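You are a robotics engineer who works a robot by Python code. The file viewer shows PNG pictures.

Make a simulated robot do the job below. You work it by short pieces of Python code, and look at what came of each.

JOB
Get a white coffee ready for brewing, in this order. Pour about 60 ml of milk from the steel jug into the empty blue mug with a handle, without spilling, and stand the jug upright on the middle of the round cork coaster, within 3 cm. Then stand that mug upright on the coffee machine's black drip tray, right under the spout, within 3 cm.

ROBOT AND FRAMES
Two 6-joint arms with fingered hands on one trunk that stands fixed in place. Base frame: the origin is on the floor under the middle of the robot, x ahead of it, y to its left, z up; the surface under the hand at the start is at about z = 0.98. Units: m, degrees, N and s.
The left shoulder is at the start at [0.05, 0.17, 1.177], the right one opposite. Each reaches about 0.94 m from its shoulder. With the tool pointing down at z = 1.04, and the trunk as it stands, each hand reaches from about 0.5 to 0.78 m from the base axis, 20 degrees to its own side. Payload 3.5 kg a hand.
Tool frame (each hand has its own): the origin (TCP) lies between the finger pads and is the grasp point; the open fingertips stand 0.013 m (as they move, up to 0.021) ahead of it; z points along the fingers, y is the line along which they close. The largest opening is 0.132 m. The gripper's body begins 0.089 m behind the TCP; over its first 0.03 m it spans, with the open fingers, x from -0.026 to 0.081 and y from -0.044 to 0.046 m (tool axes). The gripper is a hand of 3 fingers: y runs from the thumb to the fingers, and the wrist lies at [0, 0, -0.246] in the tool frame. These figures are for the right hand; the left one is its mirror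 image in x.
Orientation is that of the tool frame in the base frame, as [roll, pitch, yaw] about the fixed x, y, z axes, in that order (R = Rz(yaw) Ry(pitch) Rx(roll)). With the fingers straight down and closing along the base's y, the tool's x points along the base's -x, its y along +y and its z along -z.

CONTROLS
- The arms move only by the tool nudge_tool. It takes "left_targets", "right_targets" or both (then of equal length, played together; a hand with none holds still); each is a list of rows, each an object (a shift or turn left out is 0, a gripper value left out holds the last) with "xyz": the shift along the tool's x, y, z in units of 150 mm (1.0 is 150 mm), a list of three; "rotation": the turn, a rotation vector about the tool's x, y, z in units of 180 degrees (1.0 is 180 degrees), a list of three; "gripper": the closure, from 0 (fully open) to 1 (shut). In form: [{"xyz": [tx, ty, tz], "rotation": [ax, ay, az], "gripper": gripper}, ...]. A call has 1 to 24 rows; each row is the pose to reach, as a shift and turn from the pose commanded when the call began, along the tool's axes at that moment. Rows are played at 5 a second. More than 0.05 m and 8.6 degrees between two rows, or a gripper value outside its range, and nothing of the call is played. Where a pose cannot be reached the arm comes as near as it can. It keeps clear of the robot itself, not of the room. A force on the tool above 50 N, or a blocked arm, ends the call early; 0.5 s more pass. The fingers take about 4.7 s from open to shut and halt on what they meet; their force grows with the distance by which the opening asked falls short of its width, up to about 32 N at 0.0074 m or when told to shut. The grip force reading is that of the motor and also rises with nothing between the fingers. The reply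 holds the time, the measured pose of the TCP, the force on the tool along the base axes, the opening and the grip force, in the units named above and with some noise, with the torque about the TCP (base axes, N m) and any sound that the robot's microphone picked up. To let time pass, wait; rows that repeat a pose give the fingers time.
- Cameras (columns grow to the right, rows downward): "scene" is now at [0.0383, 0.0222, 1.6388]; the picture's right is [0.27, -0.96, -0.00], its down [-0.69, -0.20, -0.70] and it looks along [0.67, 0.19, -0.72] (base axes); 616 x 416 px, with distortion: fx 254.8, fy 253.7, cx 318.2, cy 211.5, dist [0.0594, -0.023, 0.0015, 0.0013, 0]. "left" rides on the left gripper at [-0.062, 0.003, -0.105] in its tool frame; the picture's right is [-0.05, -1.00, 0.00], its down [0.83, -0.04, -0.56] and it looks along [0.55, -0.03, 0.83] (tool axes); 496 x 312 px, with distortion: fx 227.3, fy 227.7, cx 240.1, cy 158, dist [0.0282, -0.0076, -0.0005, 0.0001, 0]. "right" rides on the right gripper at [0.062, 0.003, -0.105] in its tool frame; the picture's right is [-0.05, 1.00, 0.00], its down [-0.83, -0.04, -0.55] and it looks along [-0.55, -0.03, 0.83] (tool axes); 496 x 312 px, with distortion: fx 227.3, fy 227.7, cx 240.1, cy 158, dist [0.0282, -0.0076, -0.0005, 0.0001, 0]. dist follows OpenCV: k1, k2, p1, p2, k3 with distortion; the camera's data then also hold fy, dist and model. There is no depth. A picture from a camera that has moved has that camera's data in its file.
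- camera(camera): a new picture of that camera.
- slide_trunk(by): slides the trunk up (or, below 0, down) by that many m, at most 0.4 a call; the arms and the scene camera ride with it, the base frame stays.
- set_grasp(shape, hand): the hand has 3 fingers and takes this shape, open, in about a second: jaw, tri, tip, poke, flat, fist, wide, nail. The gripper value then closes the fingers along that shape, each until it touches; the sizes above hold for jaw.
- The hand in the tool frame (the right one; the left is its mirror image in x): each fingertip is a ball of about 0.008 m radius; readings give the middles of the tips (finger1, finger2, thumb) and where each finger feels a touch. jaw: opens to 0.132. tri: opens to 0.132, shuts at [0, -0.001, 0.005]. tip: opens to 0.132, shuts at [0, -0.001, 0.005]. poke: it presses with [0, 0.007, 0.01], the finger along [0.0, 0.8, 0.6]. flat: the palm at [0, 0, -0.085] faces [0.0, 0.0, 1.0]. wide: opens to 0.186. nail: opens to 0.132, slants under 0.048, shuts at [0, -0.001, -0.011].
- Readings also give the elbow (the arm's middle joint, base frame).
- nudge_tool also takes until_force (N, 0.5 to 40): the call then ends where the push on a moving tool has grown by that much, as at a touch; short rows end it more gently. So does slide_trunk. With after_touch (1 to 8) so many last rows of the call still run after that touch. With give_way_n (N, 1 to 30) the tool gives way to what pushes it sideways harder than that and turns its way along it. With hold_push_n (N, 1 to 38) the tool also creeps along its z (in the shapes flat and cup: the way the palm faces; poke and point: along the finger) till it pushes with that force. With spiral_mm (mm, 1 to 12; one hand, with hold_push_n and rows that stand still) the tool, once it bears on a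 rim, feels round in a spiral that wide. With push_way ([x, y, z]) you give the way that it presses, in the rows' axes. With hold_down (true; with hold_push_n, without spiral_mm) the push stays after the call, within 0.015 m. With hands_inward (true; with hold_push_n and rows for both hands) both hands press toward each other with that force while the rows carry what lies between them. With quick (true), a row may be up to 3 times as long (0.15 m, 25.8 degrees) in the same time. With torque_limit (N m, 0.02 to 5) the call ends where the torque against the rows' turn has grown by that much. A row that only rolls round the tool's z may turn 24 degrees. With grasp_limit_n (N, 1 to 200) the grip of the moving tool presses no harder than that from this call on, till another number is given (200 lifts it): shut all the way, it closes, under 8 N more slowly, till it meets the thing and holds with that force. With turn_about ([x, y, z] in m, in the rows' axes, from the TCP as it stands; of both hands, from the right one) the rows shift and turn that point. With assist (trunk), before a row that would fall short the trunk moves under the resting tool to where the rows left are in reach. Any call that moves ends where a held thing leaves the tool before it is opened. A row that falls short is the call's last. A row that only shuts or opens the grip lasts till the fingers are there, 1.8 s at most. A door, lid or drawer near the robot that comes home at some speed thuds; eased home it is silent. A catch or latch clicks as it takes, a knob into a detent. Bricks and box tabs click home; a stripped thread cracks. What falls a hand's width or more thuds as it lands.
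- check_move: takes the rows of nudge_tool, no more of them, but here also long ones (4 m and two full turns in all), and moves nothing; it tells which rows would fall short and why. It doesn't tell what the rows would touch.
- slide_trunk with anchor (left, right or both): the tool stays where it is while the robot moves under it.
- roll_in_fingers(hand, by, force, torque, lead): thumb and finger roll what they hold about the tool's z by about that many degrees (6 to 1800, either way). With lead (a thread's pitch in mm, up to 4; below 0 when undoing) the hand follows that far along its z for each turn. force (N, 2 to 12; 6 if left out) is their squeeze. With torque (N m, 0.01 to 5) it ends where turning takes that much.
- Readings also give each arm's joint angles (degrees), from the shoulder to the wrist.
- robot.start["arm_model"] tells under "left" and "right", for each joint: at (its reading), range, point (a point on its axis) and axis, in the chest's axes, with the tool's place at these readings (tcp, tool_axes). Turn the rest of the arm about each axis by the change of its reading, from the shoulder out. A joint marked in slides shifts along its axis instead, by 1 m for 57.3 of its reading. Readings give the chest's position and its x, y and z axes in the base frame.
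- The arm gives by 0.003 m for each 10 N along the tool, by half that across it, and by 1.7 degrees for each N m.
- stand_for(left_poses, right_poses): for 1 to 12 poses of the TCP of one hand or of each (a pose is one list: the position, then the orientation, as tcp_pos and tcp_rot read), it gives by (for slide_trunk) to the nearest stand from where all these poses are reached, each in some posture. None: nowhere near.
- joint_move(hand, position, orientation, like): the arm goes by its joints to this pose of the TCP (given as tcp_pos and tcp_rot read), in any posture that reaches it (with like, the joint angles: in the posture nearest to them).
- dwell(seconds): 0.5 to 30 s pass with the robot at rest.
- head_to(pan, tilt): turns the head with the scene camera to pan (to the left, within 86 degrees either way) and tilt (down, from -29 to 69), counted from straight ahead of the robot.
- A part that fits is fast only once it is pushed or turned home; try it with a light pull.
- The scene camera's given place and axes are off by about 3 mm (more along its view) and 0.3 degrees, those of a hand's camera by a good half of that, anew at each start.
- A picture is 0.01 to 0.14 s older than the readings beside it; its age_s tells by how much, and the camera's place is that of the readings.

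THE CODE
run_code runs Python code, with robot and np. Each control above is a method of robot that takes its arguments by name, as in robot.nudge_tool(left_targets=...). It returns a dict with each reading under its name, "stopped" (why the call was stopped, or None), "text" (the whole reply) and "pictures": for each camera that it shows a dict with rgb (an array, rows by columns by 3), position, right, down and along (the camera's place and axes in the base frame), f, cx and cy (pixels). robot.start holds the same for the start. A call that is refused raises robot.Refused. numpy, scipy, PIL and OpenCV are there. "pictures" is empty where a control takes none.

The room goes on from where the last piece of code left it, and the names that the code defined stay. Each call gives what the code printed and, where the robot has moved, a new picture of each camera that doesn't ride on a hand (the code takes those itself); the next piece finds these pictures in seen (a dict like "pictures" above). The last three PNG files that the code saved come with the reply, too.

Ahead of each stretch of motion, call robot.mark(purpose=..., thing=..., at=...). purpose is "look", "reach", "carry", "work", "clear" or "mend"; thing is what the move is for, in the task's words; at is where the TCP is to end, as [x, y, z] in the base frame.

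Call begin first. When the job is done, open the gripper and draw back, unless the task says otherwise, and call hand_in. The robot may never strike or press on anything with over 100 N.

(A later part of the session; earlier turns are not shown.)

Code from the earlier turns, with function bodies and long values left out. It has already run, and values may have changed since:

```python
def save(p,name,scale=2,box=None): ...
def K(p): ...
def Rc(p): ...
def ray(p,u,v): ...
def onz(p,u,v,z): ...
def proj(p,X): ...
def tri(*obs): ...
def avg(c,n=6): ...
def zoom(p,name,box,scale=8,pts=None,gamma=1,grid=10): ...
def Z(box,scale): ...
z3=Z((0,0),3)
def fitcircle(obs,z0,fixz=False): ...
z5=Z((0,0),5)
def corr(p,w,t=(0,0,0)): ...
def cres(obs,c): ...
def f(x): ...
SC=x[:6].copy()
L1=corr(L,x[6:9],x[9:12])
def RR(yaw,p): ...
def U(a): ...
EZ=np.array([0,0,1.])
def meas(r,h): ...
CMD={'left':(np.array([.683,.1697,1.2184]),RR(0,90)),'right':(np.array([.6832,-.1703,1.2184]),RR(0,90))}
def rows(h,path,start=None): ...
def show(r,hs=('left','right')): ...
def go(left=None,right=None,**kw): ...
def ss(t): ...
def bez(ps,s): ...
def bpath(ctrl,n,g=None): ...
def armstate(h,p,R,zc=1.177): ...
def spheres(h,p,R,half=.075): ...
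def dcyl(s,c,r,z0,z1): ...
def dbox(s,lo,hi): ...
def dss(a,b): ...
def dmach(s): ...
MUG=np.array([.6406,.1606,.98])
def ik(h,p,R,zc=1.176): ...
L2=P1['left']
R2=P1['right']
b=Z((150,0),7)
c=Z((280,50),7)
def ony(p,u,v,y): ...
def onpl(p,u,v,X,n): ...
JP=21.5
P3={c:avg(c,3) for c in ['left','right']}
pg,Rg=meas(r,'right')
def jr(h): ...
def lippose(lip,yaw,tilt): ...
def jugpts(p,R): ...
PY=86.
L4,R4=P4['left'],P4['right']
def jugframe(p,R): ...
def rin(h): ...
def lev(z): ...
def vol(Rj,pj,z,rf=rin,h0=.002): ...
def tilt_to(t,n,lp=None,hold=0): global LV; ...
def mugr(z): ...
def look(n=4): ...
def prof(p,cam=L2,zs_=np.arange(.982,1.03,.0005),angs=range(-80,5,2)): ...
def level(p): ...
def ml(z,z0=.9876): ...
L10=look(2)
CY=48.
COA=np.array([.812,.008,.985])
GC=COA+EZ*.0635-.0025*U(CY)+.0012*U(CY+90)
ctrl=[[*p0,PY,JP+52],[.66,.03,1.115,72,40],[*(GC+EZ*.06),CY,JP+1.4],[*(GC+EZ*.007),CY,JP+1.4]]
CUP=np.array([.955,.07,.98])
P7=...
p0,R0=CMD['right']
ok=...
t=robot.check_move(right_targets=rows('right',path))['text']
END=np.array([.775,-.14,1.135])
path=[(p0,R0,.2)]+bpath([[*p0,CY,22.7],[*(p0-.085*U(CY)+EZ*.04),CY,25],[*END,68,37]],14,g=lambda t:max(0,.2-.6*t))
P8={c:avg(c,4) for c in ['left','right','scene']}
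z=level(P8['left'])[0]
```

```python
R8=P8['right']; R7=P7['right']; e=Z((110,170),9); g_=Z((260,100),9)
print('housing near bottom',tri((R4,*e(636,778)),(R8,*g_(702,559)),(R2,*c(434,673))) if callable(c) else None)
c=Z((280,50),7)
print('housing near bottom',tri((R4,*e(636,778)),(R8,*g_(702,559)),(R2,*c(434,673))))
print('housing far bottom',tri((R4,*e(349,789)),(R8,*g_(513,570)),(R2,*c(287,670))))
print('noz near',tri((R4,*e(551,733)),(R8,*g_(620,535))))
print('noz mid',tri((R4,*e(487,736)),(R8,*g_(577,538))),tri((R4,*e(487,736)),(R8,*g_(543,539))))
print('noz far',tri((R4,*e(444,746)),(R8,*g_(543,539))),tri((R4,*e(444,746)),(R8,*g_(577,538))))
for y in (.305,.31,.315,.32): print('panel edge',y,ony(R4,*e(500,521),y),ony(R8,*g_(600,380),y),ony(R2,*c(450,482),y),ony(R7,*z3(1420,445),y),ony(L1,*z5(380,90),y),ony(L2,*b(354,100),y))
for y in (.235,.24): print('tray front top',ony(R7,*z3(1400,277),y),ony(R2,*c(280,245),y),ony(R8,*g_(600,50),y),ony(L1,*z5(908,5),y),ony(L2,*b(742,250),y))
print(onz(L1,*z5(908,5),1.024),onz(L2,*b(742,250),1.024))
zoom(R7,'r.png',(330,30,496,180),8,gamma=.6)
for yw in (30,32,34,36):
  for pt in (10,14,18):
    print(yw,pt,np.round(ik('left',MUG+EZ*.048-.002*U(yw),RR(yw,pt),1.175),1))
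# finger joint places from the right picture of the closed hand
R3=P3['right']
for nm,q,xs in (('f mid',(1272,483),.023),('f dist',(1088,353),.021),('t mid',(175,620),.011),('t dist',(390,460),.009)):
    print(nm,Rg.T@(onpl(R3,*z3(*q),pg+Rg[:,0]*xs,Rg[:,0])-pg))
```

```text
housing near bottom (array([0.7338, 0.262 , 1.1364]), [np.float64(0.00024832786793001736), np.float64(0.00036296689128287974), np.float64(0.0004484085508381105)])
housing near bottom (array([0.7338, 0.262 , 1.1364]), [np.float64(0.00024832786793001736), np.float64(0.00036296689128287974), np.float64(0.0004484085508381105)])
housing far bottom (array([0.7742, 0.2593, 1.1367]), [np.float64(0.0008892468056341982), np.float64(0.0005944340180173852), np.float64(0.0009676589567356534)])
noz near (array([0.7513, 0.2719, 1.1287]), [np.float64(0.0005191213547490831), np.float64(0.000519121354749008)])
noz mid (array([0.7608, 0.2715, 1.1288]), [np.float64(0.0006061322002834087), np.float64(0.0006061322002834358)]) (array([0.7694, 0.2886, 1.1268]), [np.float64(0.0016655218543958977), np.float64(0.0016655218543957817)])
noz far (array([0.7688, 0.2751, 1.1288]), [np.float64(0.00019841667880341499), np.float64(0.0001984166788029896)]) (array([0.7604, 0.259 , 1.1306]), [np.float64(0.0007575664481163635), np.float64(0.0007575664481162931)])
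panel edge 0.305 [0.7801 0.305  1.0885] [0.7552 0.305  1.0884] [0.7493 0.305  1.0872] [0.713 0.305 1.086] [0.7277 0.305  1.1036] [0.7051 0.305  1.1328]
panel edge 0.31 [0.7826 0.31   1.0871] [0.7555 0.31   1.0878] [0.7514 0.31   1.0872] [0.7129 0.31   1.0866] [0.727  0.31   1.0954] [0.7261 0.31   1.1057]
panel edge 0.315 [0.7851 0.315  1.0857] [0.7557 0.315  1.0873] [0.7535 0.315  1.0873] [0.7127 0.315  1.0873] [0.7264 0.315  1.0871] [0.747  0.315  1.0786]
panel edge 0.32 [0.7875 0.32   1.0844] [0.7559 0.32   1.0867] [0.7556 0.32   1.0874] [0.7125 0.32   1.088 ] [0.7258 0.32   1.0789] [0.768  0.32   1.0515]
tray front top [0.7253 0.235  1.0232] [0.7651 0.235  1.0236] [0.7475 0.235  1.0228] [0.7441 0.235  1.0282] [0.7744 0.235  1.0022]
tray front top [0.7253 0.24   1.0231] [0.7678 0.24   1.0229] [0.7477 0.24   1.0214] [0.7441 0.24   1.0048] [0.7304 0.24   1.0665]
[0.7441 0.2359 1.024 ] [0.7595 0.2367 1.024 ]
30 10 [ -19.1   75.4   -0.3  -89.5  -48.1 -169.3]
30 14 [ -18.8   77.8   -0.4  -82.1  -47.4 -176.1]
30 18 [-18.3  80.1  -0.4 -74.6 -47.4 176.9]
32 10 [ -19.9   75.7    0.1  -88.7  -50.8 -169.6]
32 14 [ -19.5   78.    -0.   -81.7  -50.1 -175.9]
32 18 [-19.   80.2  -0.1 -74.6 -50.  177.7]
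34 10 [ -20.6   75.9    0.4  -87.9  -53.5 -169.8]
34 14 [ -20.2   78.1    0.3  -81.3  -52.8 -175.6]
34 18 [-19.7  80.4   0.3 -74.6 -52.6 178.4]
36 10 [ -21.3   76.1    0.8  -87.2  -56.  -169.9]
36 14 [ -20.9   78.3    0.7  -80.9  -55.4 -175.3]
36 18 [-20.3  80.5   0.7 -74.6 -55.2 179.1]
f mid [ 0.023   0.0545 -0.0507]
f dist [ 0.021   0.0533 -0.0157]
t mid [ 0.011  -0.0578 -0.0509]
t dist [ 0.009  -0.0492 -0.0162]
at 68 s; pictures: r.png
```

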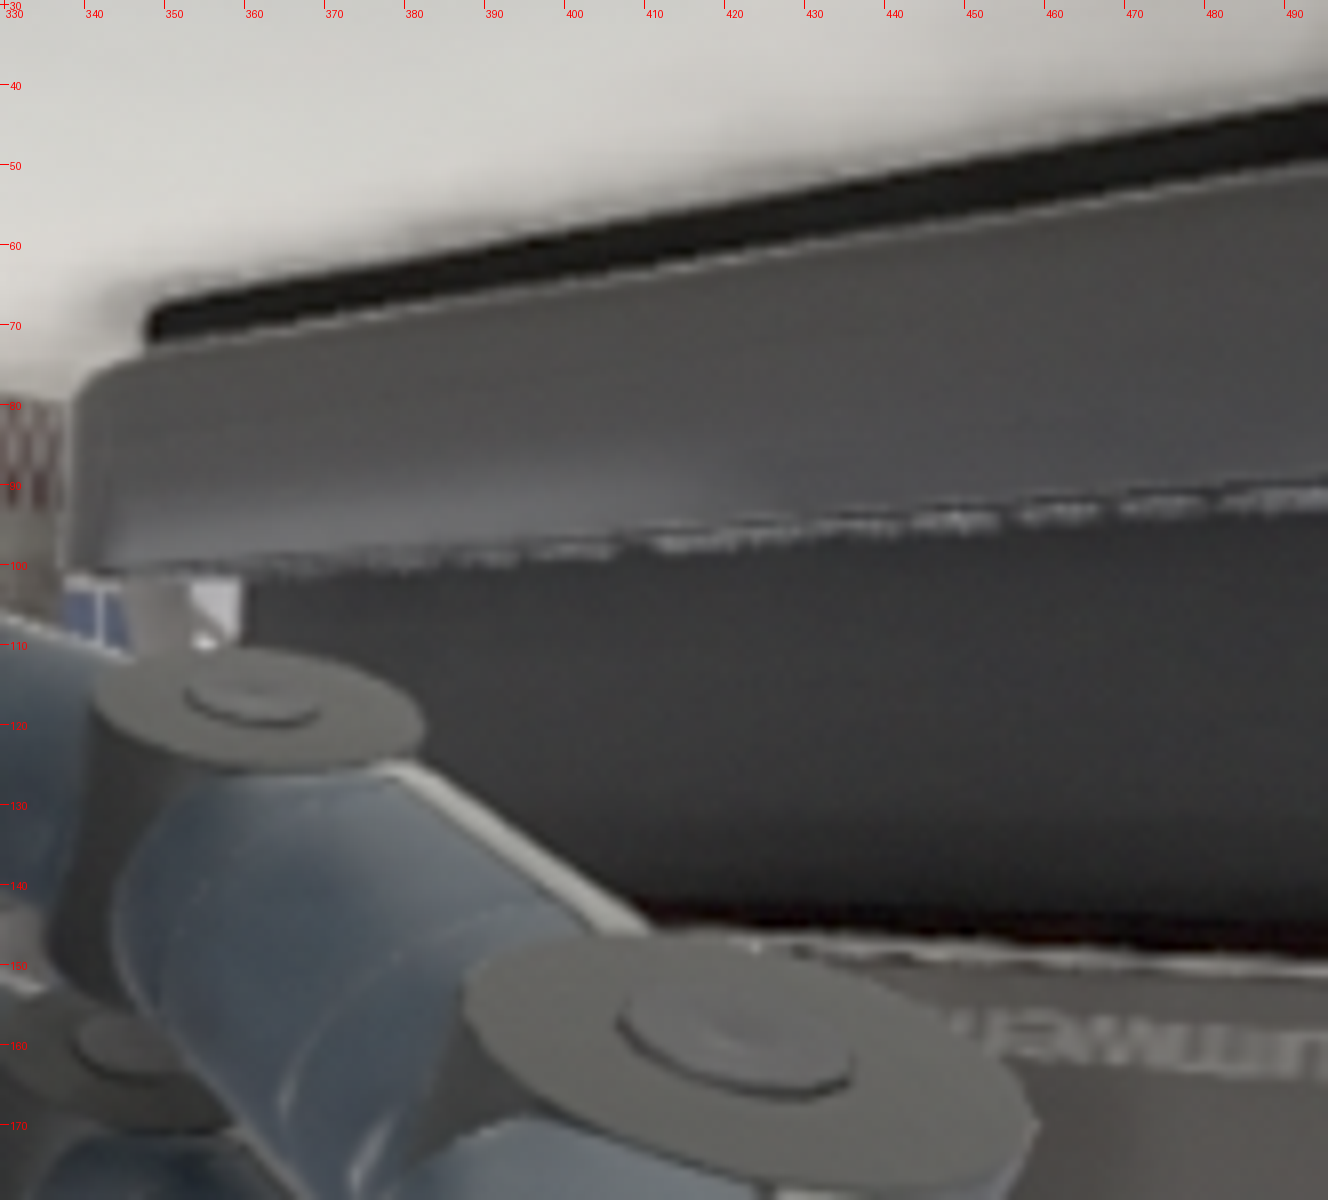

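```python
def spheres(h,p,R,half=.075):
    m=1 if h=='right' else -1; o=[]
    pl=np.array([[.03,-.1,.012],[.055+(half-.043)*.45,-.051,.013],[.053+(half-.043)*.75,-.016,.011],[half,.005,.0085]])
    for xs,sg in ((.012,1),(-.012,1),(0,-1)):
        for a,b in zip(pl,pl[1:]):
            for t in (0,.25,.5,.75,1): q=a*(1-t)+b*t; o.append([xs,sg*q[0],q[1],q[2]])
    for z in np.linspace(-.135,-.246,6): o.append([0,0,z,.048])
    o.append([m*.064,0,-.112,.024])
    o=np.array(o); o[:,:3]=o[:,:3]@R.T+p
    n,a,w,sh=armstate(h,p,R)
    return np.vstack([o,[[*(sh+(w-sh)*t),.06] for t in np.linspace(.3,.9,10)]])
def dm(s): return np.array([dbox(s,[.668,.311,1.086],[.855,.62,1.33]),dbox(s,[.732,.259,1.135],[.80,.32,1.24]),dbox(s,[.665,.235,.98],[.855,.35,1.024])])
MUG=np.array([.6405,.1604,.98]); TR=np.array([.757,.268,1.0235])
for pt in (26,28,30,32,34):
    print(pt,'grasp',np.round(ik('left',MUG+EZ*.046-.002*U(36),RR(36,pt),1.175),1))
    for yw in (48,54,60):
        p=TR+EZ*.046-.002*U(yw);R=RR(yw,pt)
        print('   ',yw,np.round(ik('left',p,R,1.175),1),np.round(dm(spheres('left',p,R,.045)),3),np.round(dm(spheres('left',p,R,.058)),3))
```

```text
26 grasp [-18.9  84.6   0.9 -62.2 -56.3 168.5]
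    48 [ -6.9  90.2   8.1 -59.1 -59.  162.7] [0.002 0.029 0.024] [-0.005  0.029  0.024]
    54 [ -8.2  90.2   9.3 -61.  -65.3 166.7] [0.004 0.031 0.024] [-0.001  0.031  0.024]
    60 [ -9.1  90.2  10.5 -62.4 -71.4 170.3] [0.007 0.033 0.024] [0.002 0.033 0.024]
28 grasp [-18.5  85.6   1.  -59.2 -56.8 165.9]
    48 [ -6.6  91.    8.3 -56.4 -59.8 160.6] [0.001 0.025 0.024] [-0.005  0.025  0.024]
    54 [ -7.8  91.    9.4 -58.5 -65.9 165. ] [0.004 0.027 0.024] [-0.001  0.027  0.024]
    60 [ -8.7  90.9  10.6 -60.  -71.8 168.8] [0.007 0.029 0.024] [0.002 0.029 0.024]
30 grasp [-18.1  86.6   1.1 -56.2 -57.5 163.4]
    48 [ -6.3  91.8   8.4 -53.8 -60.7 158.6] [0.001 0.021 0.024] [-0.005  0.021  0.024]
    54 [ -7.5  91.7   9.5 -56.1 -66.5 163.2] [0.004 0.023 0.024] [-0.001  0.023  0.024]
    60 [ -8.4  91.7  10.7 -57.7 -72.3 167.3] [0.007 0.026 0.024] [0.002 0.026 0.024]
32 grasp [-17.6  87.6   1.2 -53.3 -58.3 160.9]
    48 [ -5.9  92.5   8.6 -51.2 -61.6 156.6] [0.001 0.018 0.024] [-0.006  0.018  0.024]
    54 [ -7.1  92.4   9.6 -53.6 -67.2 161.5] [0.004 0.02  0.024] [-0.002  0.02   0.024]
    60 [ -8.   92.3  10.8 -55.4 -72.8 165.9] [0.007 0.022 0.024] [0.002 0.022 0.024]
34 grasp [-17.1  88.5   1.4 -50.5 -59.2 158.6]
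    48 [ -5.5  93.2   8.8 -48.7 -62.6 154.8] [0.    0.014 0.024] [-0.006  0.014  0.024]
    54 [ -6.7  93.1   9.8 -51.2 -68.  159.9] [0.004 0.016 0.024] [-0.002  0.016  0.024]
    60 [ -7.6  93.   10.9 -53.1 -73.4 164.5] [0.007 0.018 0.024] [0.002 0.018 0.024]
at 68 s; pictures: none, as the robot has not moved
```

```python
MY=34.;MP=33.;GH=.037
GM=MUG+EZ*GH-.002*U(MY)
PM=GM-.012*U(MY)+EZ*.03
ctrl=[[*CMD['left'][0],0,50],[.60,.175,1.2,22,45],[*(GM-.016*U(MY)+EZ*.12),MY,MP+3],[*(GM-.004*U(MY)+EZ*.045),MY,MP],[*GM,MY,MP]]
pathm=bpath(ctrl,22,g=lambda t:.2*np.clip((t-.72)/.28,0,1))
sr=spheres('right',*CMD['right'])
def dhandle(s,c=MUG,a_=201.5):
    pts=np.array([[*(c+U(a_)*(.038+.033*np.cos(t))+EZ*(.048+.031*np.sin(t))),.007] for t in np.linspace(-1.57,1.57,15)]); return dss(s,pts)
for p,R,g in pathm:
    s=spheres('left',p,R,.075-.066*g)
    print(p,np.round(ik('left',p,R,1.175),1),'mug %.3f handle %.3f right %.3f'%(dcyl(s,MUG,.0405,.98,1.074),dhandle(s),dss(s,sr)),np.round(dm(s),3))
print(robot.check_move(left_targets=rows('left',pathm))['text'])
TY=60.
print(robot.check_move(left_targets=rows('left',pathm[1::2]+[(GM+EZ*.05,RR(MY,MP)),(np.array([.735,.19,1.068]),RR(54,MP)),(TR+EZ*(GH-.003),RR(TY,MP))]))['text'])
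```

```text
[0.5512 0.258  1.239 ] [ 14.2 125.5   0.8   8.8 -86.2  78.9] mug 0.160 handle 0.171 right 0.304 [0.097 0.161 0.228]
[0.5546 0.2523 1.2362] [ 12.5 125.1   0.7   6.8 -85.1  81.4] mug 0.155 handle 0.166 right 0.301 [0.095 0.159 0.225]
[0.5598 0.2437 1.2315] [ 10.  124.4   0.5   3.8 -83.4  85.3] mug 0.149 handle 0.158 right 0.296 [0.093 0.157 0.219]
[0.5663 0.233  1.225 ] [  6.8 123.2   0.3  -0.2 -81.3  90.3] mug 0.140 handle 0.149 right 0.285 [0.09  0.154 0.212]
[0.5738 0.2213 1.2167] [  3.3 121.7   0.1  -5.  -79.   96.3] mug 0.131 handle 0.139 right 0.269 [0.088 0.151 0.203]
[0.5818 0.2093 1.2065] [ -0.4 119.6   0.  -10.3 -76.5 102.8] mug 0.120 handle 0.129 right 0.252 [0.088 0.148 0.192]
[0.59   0.1978 1.1945] [ -3.9 117.2  -0.  -15.8 -74.2 109.8] mug 0.109 handle 0.118 right 0.235 [0.089 0.145 0.18 ]
[0.5978 0.1873 1.1809] [ -7.1 114.4  -0.  -21.2 -72.  116.7] mug 0.095 handle 0.108 right 0.219 [0.091 0.141 0.166]
[0.6052 0.1784 1.1659] [ -9.8 111.3   0.  -26.5 -70.  123.5] mug 0.080 handle 0.099 right 0.204 [0.093 0.138 0.152]
[0.6119 0.1711 1.1498] [-12.1 108.2   0.1 -31.3 -68.2 129.8] mug 0.066 handle 0.091 right 0.193 [0.096 0.136 0.136]
[0.6178 0.1656 1.1329] [-13.8 105.    0.3 -35.5 -66.5 135.5] mug 0.051 handle 0.083 right 0.185 [0.098 0.134 0.121]
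[0.6228 0.1617 1.1159] [-15.1 102.    0.4 -39.1 -65.  140.5] mug 0.038 handle 0.077 right 0.180 [0.1   0.132 0.107]
[0.6269 0.1593 1.0991] [-15.9  99.1   0.5 -42.2 -63.5 144.8] mug 0.028 handle 0.067 right 0.176 [0.1   0.133 0.094]
[0.6303 0.158  1.083 ] [-16.5  96.5   0.6 -44.7 -62.1 148.4] mug 0.023 handle 0.057 right 0.175 [0.1   0.136 0.083]
[0.6329 0.1575 1.0682] [-16.8  94.1   0.7 -46.7 -60.8 151.3] mug 0.024 handle 0.045 right 0.176 [0.1   0.139 0.074]
[0.6349 0.1576 1.0549] [-16.9  92.1   0.8 -48.3 -59.5 153.7] mug 0.025 handle 0.035 right 0.179 [0.102 0.144 0.065]
[0.6363 0.158  1.0434] [-16.9  90.5   0.8 -49.5 -58.5 155.5] mug 0.023 handle 0.027 right 0.183 [0.105 0.148 0.058]
[0.6374 0.1584 1.0339] [-16.9  89.1   0.9 -50.3 -57.6 156.8] mug 0.021 handle 0.021 right 0.188 [0.108 0.152 0.053]
[0.6381 0.1588 1.0266] [-16.9  88.1   0.9 -50.9 -56.9 157.8] mug 0.019 handle 0.018 right 0.192 [0.111 0.155 0.05 ]
[0.6385 0.1591 1.0213] [-16.8  87.4   1.  -51.3 -56.4 158.4] mug 0.017 handle 0.015 right 0.194 [0.114 0.158 0.048]
[0.6388 0.1592 1.0181] [-16.8  87.    1.  -51.5 -56.1 158.8] mug 0.015 handle 0.013 right 0.195 [0.116 0.159 0.047]
[0.6388 0.1593 1.017 ] [-16.8  86.8   1.  -51.6 -56.  159. ] mug 0.013 handle 0.012 right 0.195 [0.117 0.159 0.047]
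left hand would fall short: row 6, 7, 8, 9 (row 6: joint 3 at its end (1 is at the shoulder); short by 0.009 m and 2.0 degrees; another posture of the arm reaches the last pose; with assist the robot looks for a place from which the rows are in reach)
left fingertips at the last pose, as now bent (base frame): [[0.605, 0.227, 1.026], [0.594, 0.22, 1.005], [0.682, 0.1, 1.016]]
left hand would fall short: row 3, 4, 5, 6, 7, 8, 9, 10, 11 (row 3: joint 3 at its end (1 is at the shoulder); short by 0.011 m and 2.0 degrees; another posture of the arm reaches the last pose; with assist the robot looks for a place from which the rows are in reach)
left fingertips at the last pose, as now bent (base frame): [[0.698, 0.315, 1.066], [0.691, 0.303, 1.046], [0.823, 0.234, 1.056]]
at 68 s; pictures: scene
```

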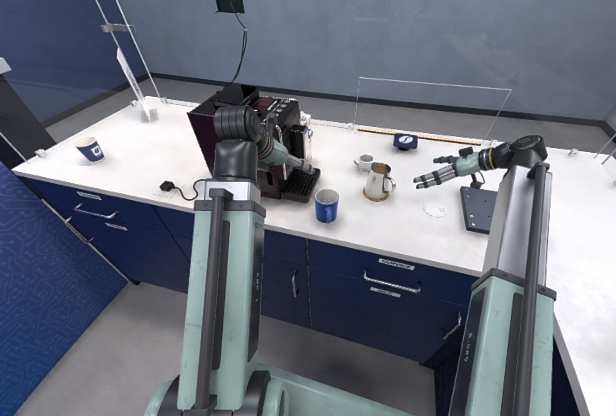

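```python
MY=35.
GM=MUG+EZ*GH-.002*U(MY)
ctrl=[[*CMD['left'][0],0,50],[.62,.18,1.2,24,50],[*(GM-.008*U(MY)+EZ*.12),MY,MP+5],[*(GM-.003*U(MY)+EZ*.045),MY,MP],[*GM,MY,MP]]
pathm=bpath(ctrl,22,g=lambda t:.2*np.clip((t-.72)/.28,0,1))
for p,R,g in pathm:
    s=spheres('left',p,R,.075-.066*g)
    print(p,np.round(ik('left',p,R,1.175),1),'mug %.3f handle %.3f right %.3f'%(dcyl(s,MUG,.0405,.98,1.074),dhandle(s),dss(s,sr)),np.round(dm(s),3))
print(robot.check_move(left_targets=rows('left',pathm))['text'])
print(robot.check_move(left_targets=rows('left',pathm[1::2]+[(GM+EZ*.05,RR(MY+1,MP)),(np.array([.735,.19,1.068]),RR(54,MP)),(TR+EZ*(GH-.003),RR(TY,MP))]))['text'])
```

```text
[0.5517 0.2581 1.239 ] [ 14.1 125.5   0.9   8.7 -86.3  79. ] mug 0.160 handle 0.171 right 0.304 [0.096 0.161 0.228]
[0.5563 0.2527 1.2362] [ 12.4 125.    0.9   6.6 -85.4  81.6] mug 0.155 handle 0.166 right 0.301 [0.094 0.158 0.224]
[0.5633 0.2446 1.2315] [  9.9 124.1   0.9   3.4 -84.1  85.7] mug 0.148 handle 0.158 right 0.296 [0.09  0.154 0.218]
[0.5719 0.2345 1.225 ] [  6.7 122.9   0.9  -0.7 -82.4  90.9] mug 0.139 handle 0.149 right 0.284 [0.085 0.149 0.21 ]
[0.5813 0.2234 1.2167] [  3.3 121.3   1.   -5.3 -80.5  96.9] mug 0.130 handle 0.139 right 0.267 [0.082 0.145 0.2  ]
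[0.5907 0.2119 1.2065] [ -0.1 119.3   1.  -10.2 -78.5 103.4] mug 0.120 handle 0.129 right 0.250 [0.08  0.14  0.189]
[0.5998 0.2007 1.1945] [ -3.4 117.    1.1 -15.3 -76.5 110.1] mug 0.108 handle 0.119 right 0.234 [0.08  0.136 0.176]
[0.6079 0.1906 1.1809] [ -6.4 114.3   1.1 -20.3 -74.4 116.8] mug 0.095 handle 0.110 right 0.218 [0.082 0.133 0.162]
[0.615  0.1817 1.1659] [ -9.  111.5   1.1 -25.2 -72.4 123.3] mug 0.080 handle 0.102 right 0.204 [0.085 0.13  0.147]
[0.6208 0.1743 1.1498] [-11.2 108.5   1.1 -29.9 -70.4 129.4] mug 0.065 handle 0.094 right 0.193 [0.088 0.128 0.132]
[0.6255 0.1686 1.1329] [-13.  105.4   1.1 -34.1 -68.5 135.1] mug 0.051 handle 0.087 right 0.186 [0.092 0.127 0.117]
[0.6292 0.1644 1.1159] [-14.4 102.4   1.1 -37.9 -66.7 140.1] mug 0.038 handle 0.078 right 0.180 [0.095 0.127 0.103]
[0.6319 0.1615 1.0991] [-15.5  99.5   1.1 -41.3 -65.  144.6] mug 0.028 handle 0.067 right 0.176 [0.097 0.129 0.091]
[0.634  0.1597 1.083 ] [-16.2  96.8   1.1 -44.1 -63.4 148.4] mug 0.024 handle 0.056 right 0.175 [0.098 0.133 0.081]
[0.6354 0.1588 1.0682] [-16.7  94.4   1.1 -46.5 -61.9 151.6] mug 0.024 handle 0.044 right 0.176 [0.099 0.138 0.073]
[0.6365 0.1585 1.0549] [-17.   92.3   1.1 -48.3 -60.6 154.2] mug 0.025 handle 0.034 right 0.179 [0.101 0.143 0.065]
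[0.6373 0.1585 1.0434] [-17.1  90.6   1.1 -49.7 -59.5 156.2] mug 0.023 handle 0.026 right 0.183 [0.105 0.148 0.058]
[0.6379 0.1587 1.0339] [-17.1  89.2   1.1 -50.7 -58.6 157.6] mug 0.021 handle 0.020 right 0.187 [0.108 0.152 0.054]
[0.6383 0.1589 1.0266] [-17.1  88.2   1.1 -51.4 -57.9 158.7] mug 0.019 handle 0.017 right 0.191 [0.112 0.156 0.051]
[0.6386 0.1591 1.0213] [-17.1  87.4   1.1 -51.8 -57.4 159.4] mug 0.017 handle 0.014 right 0.192 [0.114 0.158 0.049]
[0.6388 0.1592 1.0181] [-17.1  87.    1.1 -52.  -57.1 159.8] mug 0.015 handle 0.012 right 0.193 [0.116 0.16  0.048]
[0.6389 0.1593 1.017 ] [-17.1  86.9   1.1 -52.1 -57.  159.9] mug 0.013 handle 0.012 right 0.193 [0.118 0.16  0.048]
every row is in reach
left fingertips at the last pose, as now bent (base frame): [[0.604, 0.227, 1.026], [0.593, 0.219, 1.005], [0.683, 0.1, 1.016]]
every row is in reach
left fingertips at the last pose, as now bent (base frame): [[0.698, 0.315, 1.066], [0.691, 0.303, 1.046], [0.823, 0.234, 1.056]]
at 68 s; pictures: scene
```

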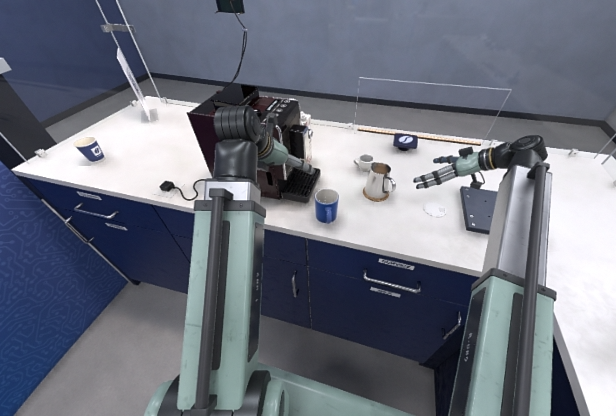

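```python
robot.mark(purpose='reach',thing='blue mug',at=GM.tolist())
r=go(left=pathm)
P9={c_:avg(c_,3) for c_ in ['left','right','scene']}
zoom(P9['left'],'l.png',(0,0,496,312),3,gamma=.8,grid=20,pts=[MUG+.0402*U(a_)+EZ*.094 for a_ in range(0,360,10)])
zoom(P9['right'],'r.png',(296,0,496,170),6,gamma=.7,grid=20)
zoom(P9['scene'],'s.png',(240,100,440,290),6)
```

```text
t 73.9 stopped None chest [0.0003, -0.0007, 1.1748]
left [0.6364 0.1593 1.0178] [179.9, 56.5, -145.3] err mm [-2.5  0.   0.8] deg [-0.24  0.44 -0.22]
   F [0.1, -0.2, -0.3] T [-0.02, 0.0, 0.02] gap 0.1045 grip 0.0 q [-17.0, 87.1, 0.0, 1.0, -51.4, -57.0, 159.2] tips [[-0.0119, 0.0605, 0.0063], [0.0121, 0.0596, 0.006], [-0.0007, -0.0613, 0.0039]]
at 74 s; pictures: scene, l.png, r.png, s.png
```

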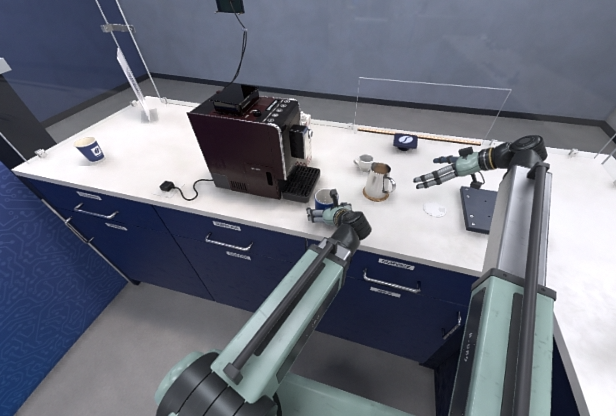

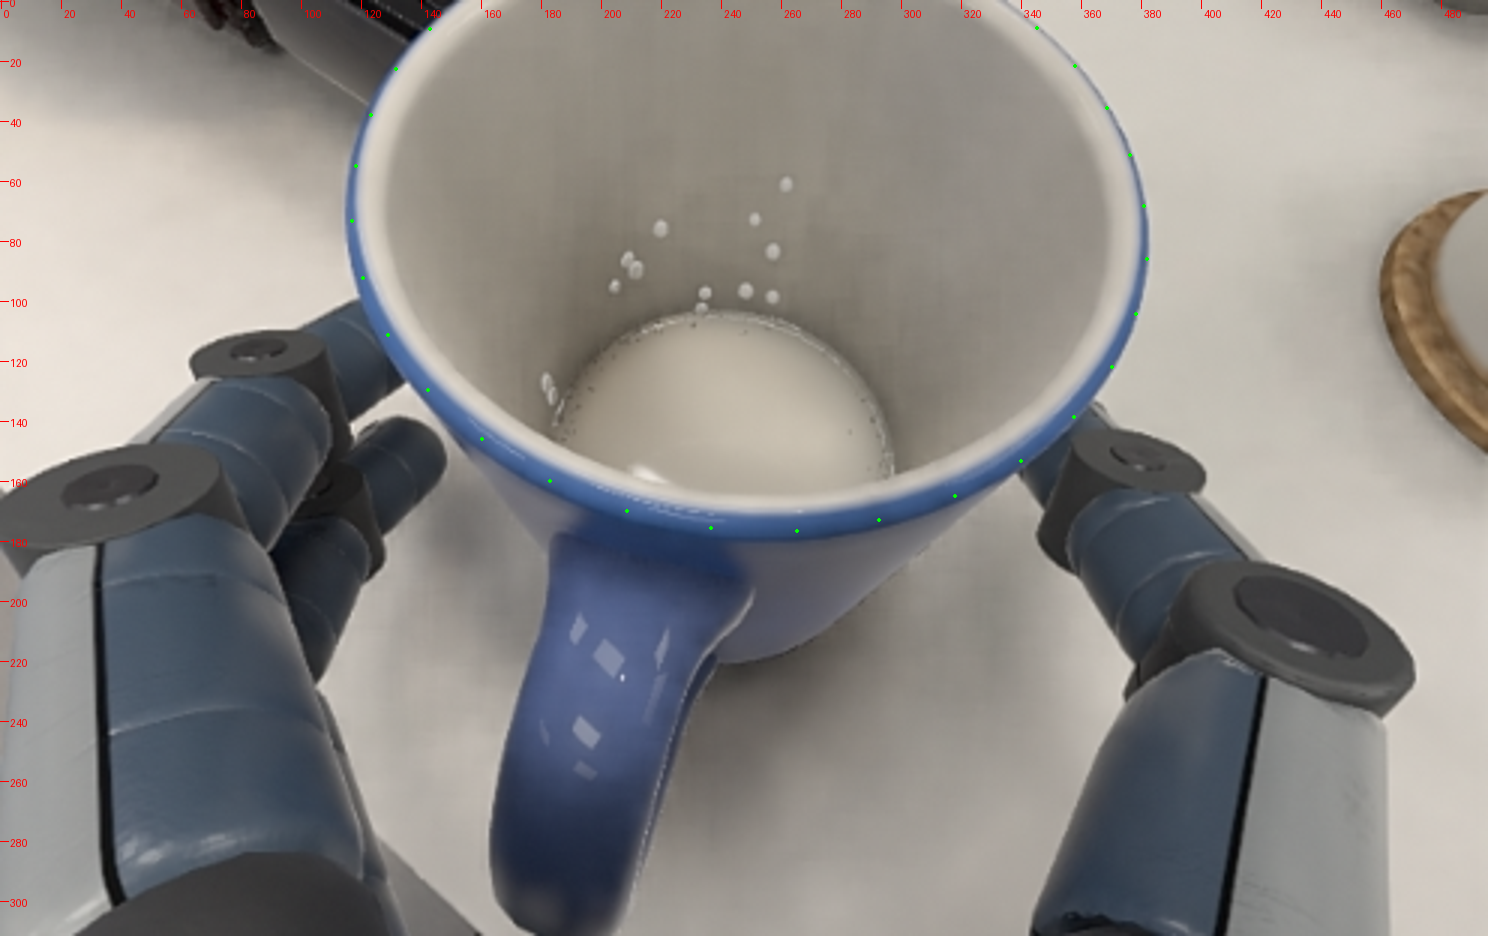

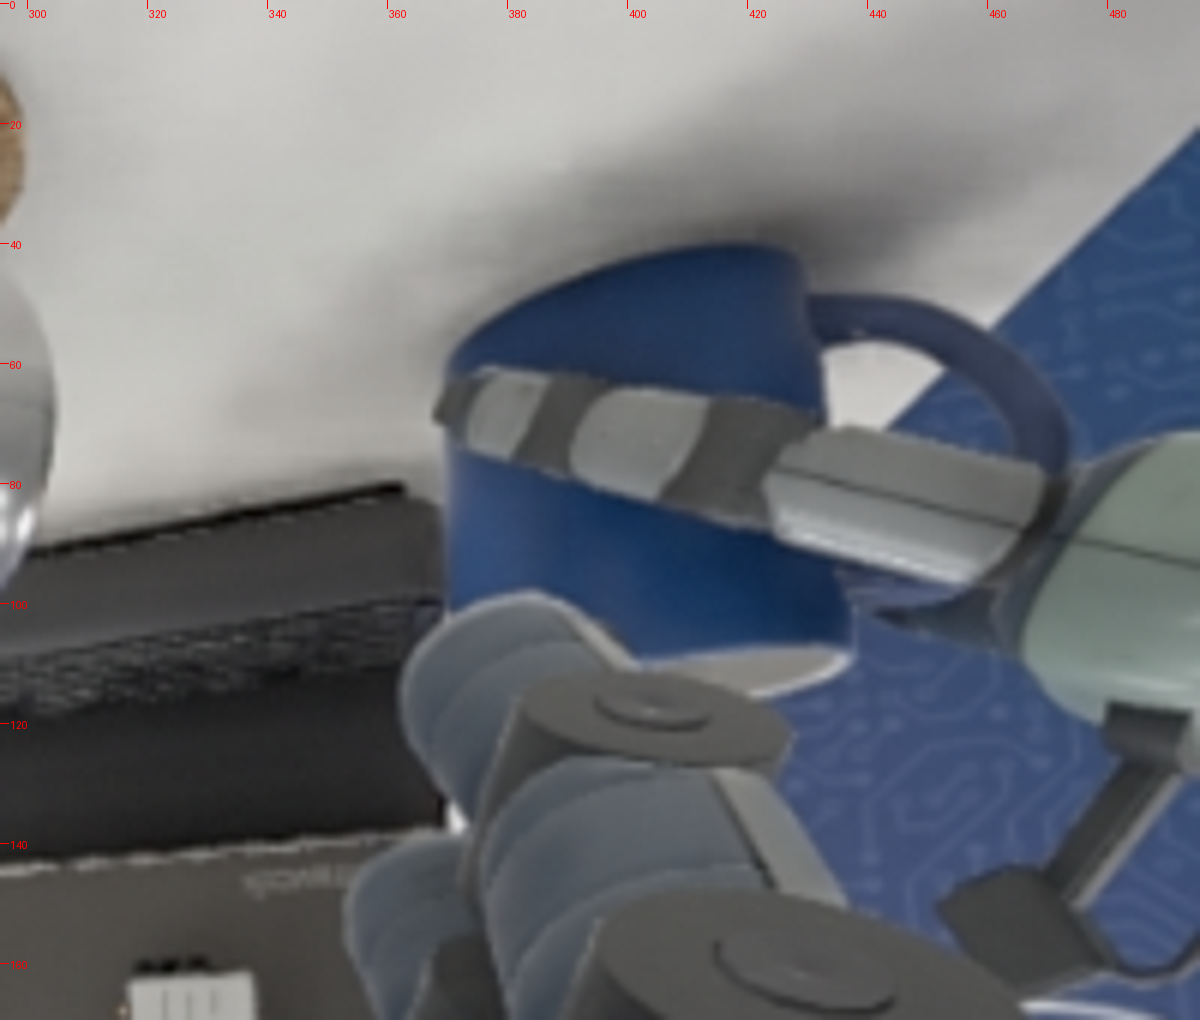

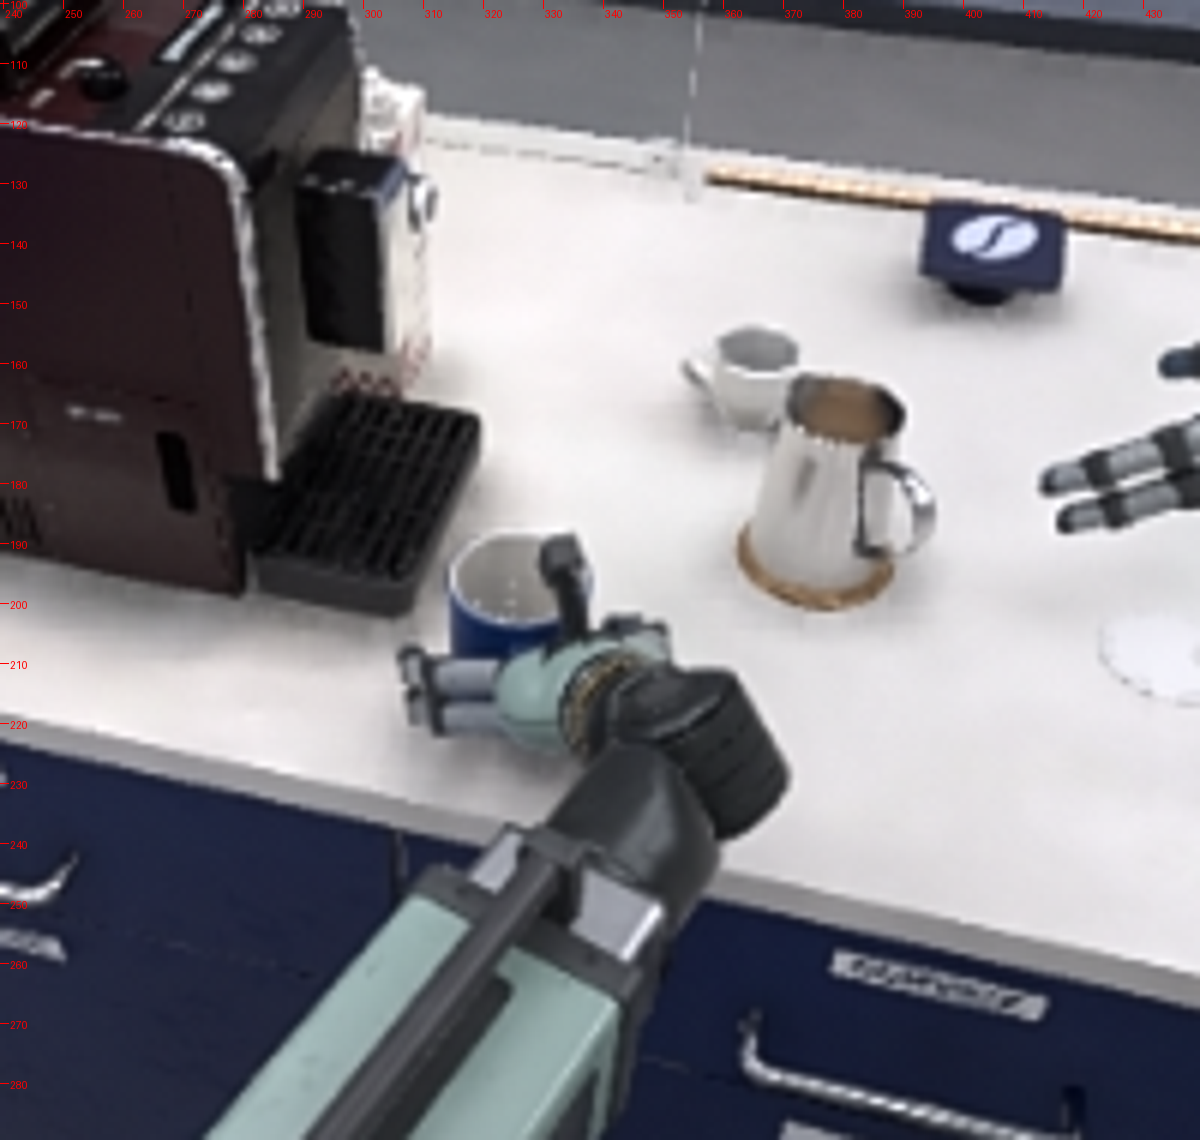

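```python
L9=P9['left']
me=[z3(*q) for q in [(550,432),(575,385),(620,337),(670,315),(720,309),(770,316),(830,346),(875,400),(894,465)]]
for z in (1.0,1.004,1.008,1.012): print(z,fitcircle([(L9,me)],z,True))
mr=[z3(*q) for q in [(386,190),(400,100),(440,35),(1108,230),(1095,140),(1050,60),(990,8),(395,260),(1098,300)]]
for z in (1.07,1.074): print('inner rim',z,fitcircle([(L9,mr)],z,True))
r=go(left=[(CMD['left'][0]+np.array([.0015,0,0]),CMD['left'][1],1.0)],grasp_limit_n=26)
print(r['left_touch'],r.get('left_mean force'))
pgm,Rgm=meas(r,'left'); CGM=(CMD['left'][0].copy(),CMD['left'][1].copy())
L10=avg('left',3); zoom(L10,'l.png',(0,0,496,312),3,gamma=.8,grid=20,pts=[MUG+.0402*U(a_)+EZ*.094 for a_ in range(0,360,10)])
```

```text
1.0 (array([0.6414, 0.1614, 1.    , 0.0352]), np.float64(0.0002559961166396051))
1.004 (array([0.6398, 0.1604, 0.9854, 0.0341]), np.float64(0.0002479268931040396))
1.008 (array([0.6382, 0.1594, 1.008 , 0.033 ]), np.float64(0.0002398576695703089))
1.012 (array([ 0.6366,  0.1585, -0.1856,  0.0319]), np.float64(0.00023178844629543095))
inner rim 1.07 (array([0.6457, 0.1642, 1.07  , 0.0402]), np.float64(0.0002431761224138289))
inner rim 1.074 (array([0.6418, 0.1618, 1.074 , 0.0374]), np.float64(0.00022608114005138276))
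t 74.6 stopped None chest [0.0003, -0.0007, 1.1748]
left [0.6382 0.1602 1.0184] [179.9, 56.5, -145.3] err mm [-2.2  0.9  1.4] deg [-0.24  0.44 -0.22]
   F [0.1, 0.6, -0.3] T [0.01, -0.01, -0.01] gap 0.0958 grip 0.0 q [-16.8, 87.2, 0.0, 1.1, -51.3, -57.0, 159.0] tips [[-0.0123, 0.0539, 0.0055], [0.011, 0.0534, 0.0052], [0.0002, -0.0549, 0.0046]]
Traceback (most recent call last):
  File "code29", line 8, in <module>
    print(r['left_touch'],r.get('left_mean force'))
          ~^^^^^^^^^^^^^^
KeyError: 'left_touch'
at 75 s; pictures: scene
```

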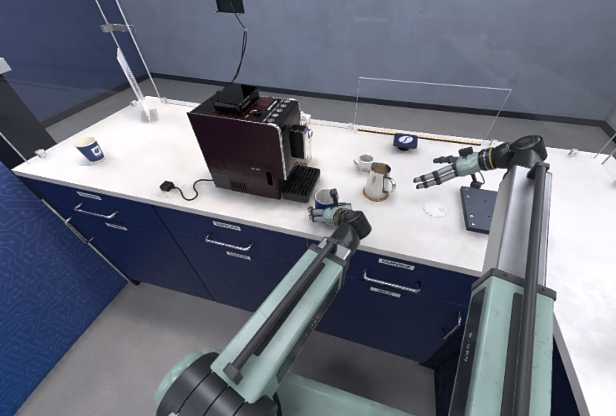

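```python
r=go(left=[(*CMD['left'],1.0)])
print(r.get('left_touch'),r.get('left_mean force'))
pgm,Rgm=meas(r,'left'); CGM=(CMD['left'][0].copy(),CMD['left'][1].copy())
L10=avg('left',3); zoom(L10,'l.png',(0,0,496,312),3,gamma=.8,grid=20,pts=[MUG+.0402*U(a_)+EZ*.094 for a_ in range(0,360,10)])
mugbT=Rgm.T@(MUG-pgm)
mugT=(np.array([MUG+(.037+.0035*h/.094)*U(a_)+EZ*h for h in np.linspace(0,.096,13) for a_ in range(0,360,10)])-pgm)@Rgm
def mugpose(b,yw): R=RR(yw,MP); return np.array(b)-R@mugbT,R
b0=CGM[0]+CGM[1]@mugbT; print(b0)
PI=np.array([.742,.19,1.0295])
ctrl=[[*b0,MY],[*(b0+EZ*.065),MY+1],[.71,.15,1.032,50],[*PI,56]]
pathc=[]
for i in range(1,17):
    v=bez(ctrl,ss(i/16)); p,R=mugpose(v[:3],v[3]); pathc.append((p,R)); s=spheres('left',p,R,.045); m=np.c_[mugT@R.T+p,np.zeros(len(mugT))]
    print(np.round(v,3),np.round(ik('left',p,R,1.175),1),np.round(dm(s),3),np.round(dm(m),3),'right %.3f jug %.3f'%(dss(s,sr),dcyl(s,COA,.08,.98,1.095)))
print(robot.check_move(left_targets=rows('left',pathc+[mugpose(TR,TY)]))['text'])
```

```text
t 76.2 stopped None chest [0.0004, -0.0007, 1.1747]
left [0.6386 0.1602 1.0181] [179.9, 56.5, -145.3] err mm [-1.8  0.9  1.1] deg [-0.24  0.44 -0.22]
   F [1.3, 0.5, -0.2] T [0.03, 0.07, -0.03] gap 0.0685 grip 26.5 q [-16.8, 87.1, 0.0, 1.1, -51.3, -57.0, 159.0] tips [[-0.0113, 0.0409, 0.0046], [0.0118, 0.0418, 0.0049], [-0.0002, -0.0451, 0.0041]]
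[[-0.0104, 0.0361, 0.0036], [0.0108, 0.037, 0.0056], [0.0018, -0.0403, 0.0007]] [0.92, 0.01, 0.22]
[0.6426 0.1596 0.9789]
[ 0.643  0.16   0.981 35.039] [-17.   87.2   1.2 -51.9 -57.2 159.6] [0.123 0.155 0.045] [0.114 0.11  0.041] right 0.193 jug 0.090
[ 0.643  0.16   0.987 35.199] [-17.1  87.9   1.3 -51.6 -57.8 159.1] [0.121 0.151 0.045] [0.113 0.107 0.041] right 0.191 jug 0.089
[ 0.644  0.159  0.995 35.592] [-17.2  89.    1.4 -51.3 -58.9 158.4] [0.117 0.146 0.046] [0.113 0.103 0.041] right 0.190 jug 0.088
[ 0.647  0.159  1.004 36.341] [-17.3  90.1   1.7 -51.1 -60.3 158. ] [0.114 0.139 0.048] [0.113 0.098 0.041] right 0.187 jug 0.085
[ 0.652  0.159  1.013 37.532] [-17.5  91.2   2.2 -51.1 -62.  158. ] [0.111 0.131 0.051] [0.113 0.092 0.04 ] right 0.184 jug 0.080
[ 0.66   0.159  1.02  39.188] [-17.6  92.1   2.9 -51.4 -64.  158.5] [0.109 0.123 0.053] [0.113 0.086 0.04 ] right 0.178 jug 0.073
[ 0.669  0.159  1.026 41.259] [-17.7  92.7   3.8 -51.9 -66.1 159.5] [0.107 0.115 0.051] [0.112 0.08  0.039] right 0.167 jug 0.065
[ 0.68   0.16   1.03  43.625] [-17.7  93.    4.8 -52.5 -68.1 160.8] [0.105 0.106 0.049] [0.111 0.073 0.039] right 0.155 jug 0.056
[ 0.692  0.162  1.031 46.121] [-17.6  93.1   5.9 -53.1 -70.1 162.3] [0.103 0.098 0.047] [0.109 0.066 0.037] right 0.143 jug 0.046
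[ 0.704  0.165  1.032 48.567] [-17.3  93.1   6.9 -53.7 -71.7 163.6] [0.101 0.09  0.046] [0.106 0.058 0.034] right 0.131 jug 0.037
[ 0.715  0.169  1.032 50.796] [-16.8  93.    7.9 -54.2 -73.1 164.8] [0.098 0.083 0.043] [0.102 0.052 0.03 ] right 0.120 jug 0.031
[ 0.725  0.175  1.031 52.682] [-16.3  92.8   8.7 -54.5 -74.1 165.8] [0.093 0.077 0.04 ] [0.096 0.046 0.024] right 0.111 jug 0.028
[ 0.732  0.18   1.03  54.151] [-15.8  92.7   9.3 -54.7 -74.8 166.4] [0.089 0.072 0.036] [0.091 0.04  0.019] right 0.106 jug 0.027
[ 0.738  0.185  1.03  55.184] [-15.3  92.6   9.7 -54.8 -75.2 166.8] [0.085 0.069 0.033] [0.086 0.035 0.014] right 0.103 jug 0.029
[ 0.741  0.189  1.03  55.795] [-15.   92.6  10.  -54.9 -75.4 167. ] [0.081 0.066 0.031] [0.082 0.032 0.011] right 0.102 jug 0.031
[ 0.742  0.19   1.03  56.   ] [-14.8  92.6  10.  -54.9 -75.5 167.1] [0.08  0.065 0.03 ] [0.081 0.031 0.01 ] right 0.102 jug 0.031
every row is in reach
left fingertips at the last pose, as now bent (base frame): [[0.724, 0.297, 1.07], [0.717, 0.286, 1.05], [0.795, 0.248, 1.06]]
at 76 s; pictures: scene, l.png
```

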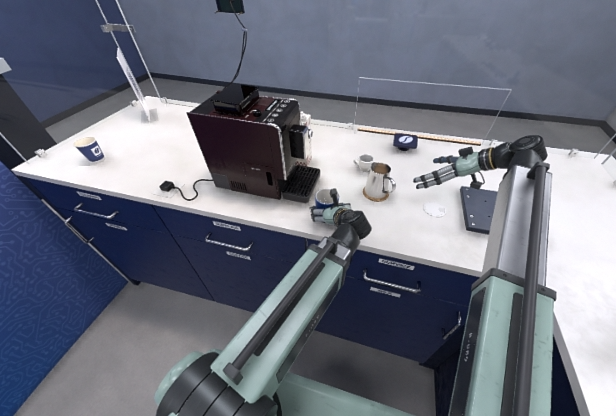

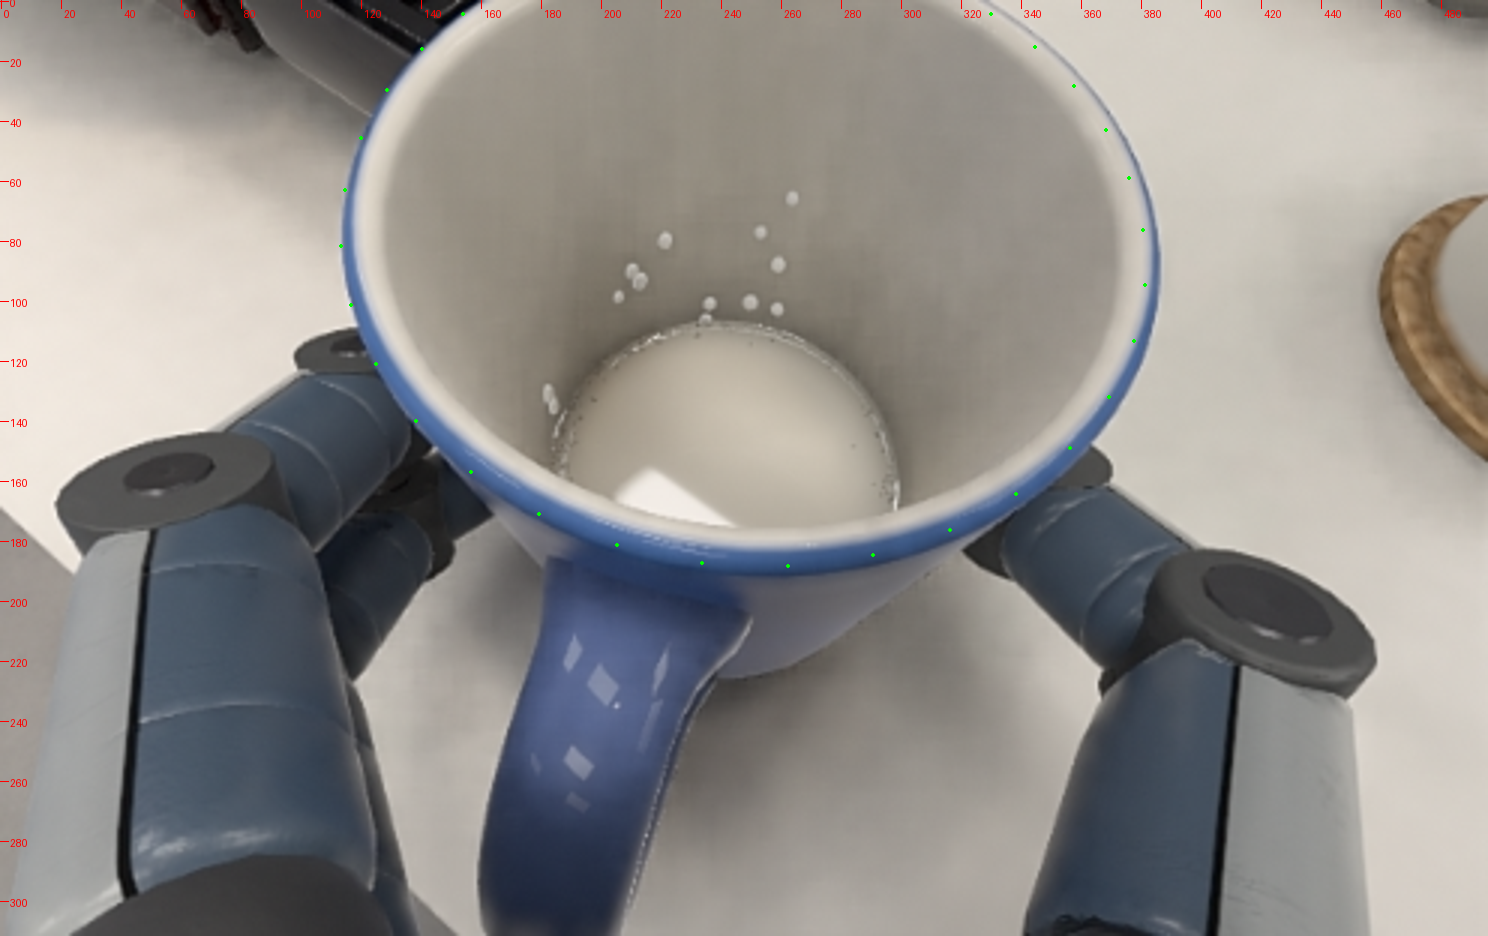

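```python
PI=np.array([.742,.19,1.0285])
ctrl=[[*b0,MY],[*(b0+EZ*.065),MY+1],[.71,.155,1.032,50],[*PI,56]]
pathc=[]
for i in range(1,17):
    v=bez(ctrl,ss(i/16)); pathc.append(mugpose(v[:3],v[3]))
robot.mark(purpose='carry',thing='blue mug to the drip tray under the spout',at=mugpose(TR,TY)[0].tolist())
r=go(left=pathc)
pm,Rm=meas(r,'left'); mb_=pm+Rm@mugbT; print('mug base',mb_,r.get('left_touch'))
P11={c_:avg(c_,3) for c_ in ['left','right','scene']}
ring=[mb_+.0402*U(a_)+EZ*.094 for a_ in range(0,360,10)]; ring0=[mb_+.036*U(a_) for a_ in range(0,360,10)]
zoom(P11['left'],'l.png',(0,0,496,312),3,gamma=.8,grid=20,pts=ring)
zoom(P11['right'],'r.png',(280,70,400,200),8,gamma=.7,grid=20,pts=ring+ring0)
zoom(corr(P11['scene'],SC[:3],SC[3:]),'s.png',(260,110,400,230),8,pts=ring)
```

```text
t 79.8 stopped None chest [0.0001, -0.0005, 1.1765]
left [0.739  0.1897 1.0667] [179.6, 56.9, -124.8] err mm [-1.1  0.8  0.1] deg [ 0.04  0.24 -0.46]
   F [-0.2, 0.1, -4.2] T [0.03, -0.03, -0.03] gap 0.0684 grip 25.9 q [-14.8, 92.5, 0.0, 9.9, -54.7, -75.2, 166.7] tips [[-0.0113, 0.0409, 0.0046], [0.0118, 0.0418, 0.0049], [-0.0002, -0.0451, 0.0041]]
mug base [0.7408 0.1908 1.0286] [[-0.0107, 0.0357, 0.0033], [0.0113, 0.0369, 0.0056], [0.001, -0.0402, 0.0007]]
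at 80 s; pictures: scene, l.png, r.png, s.png
```

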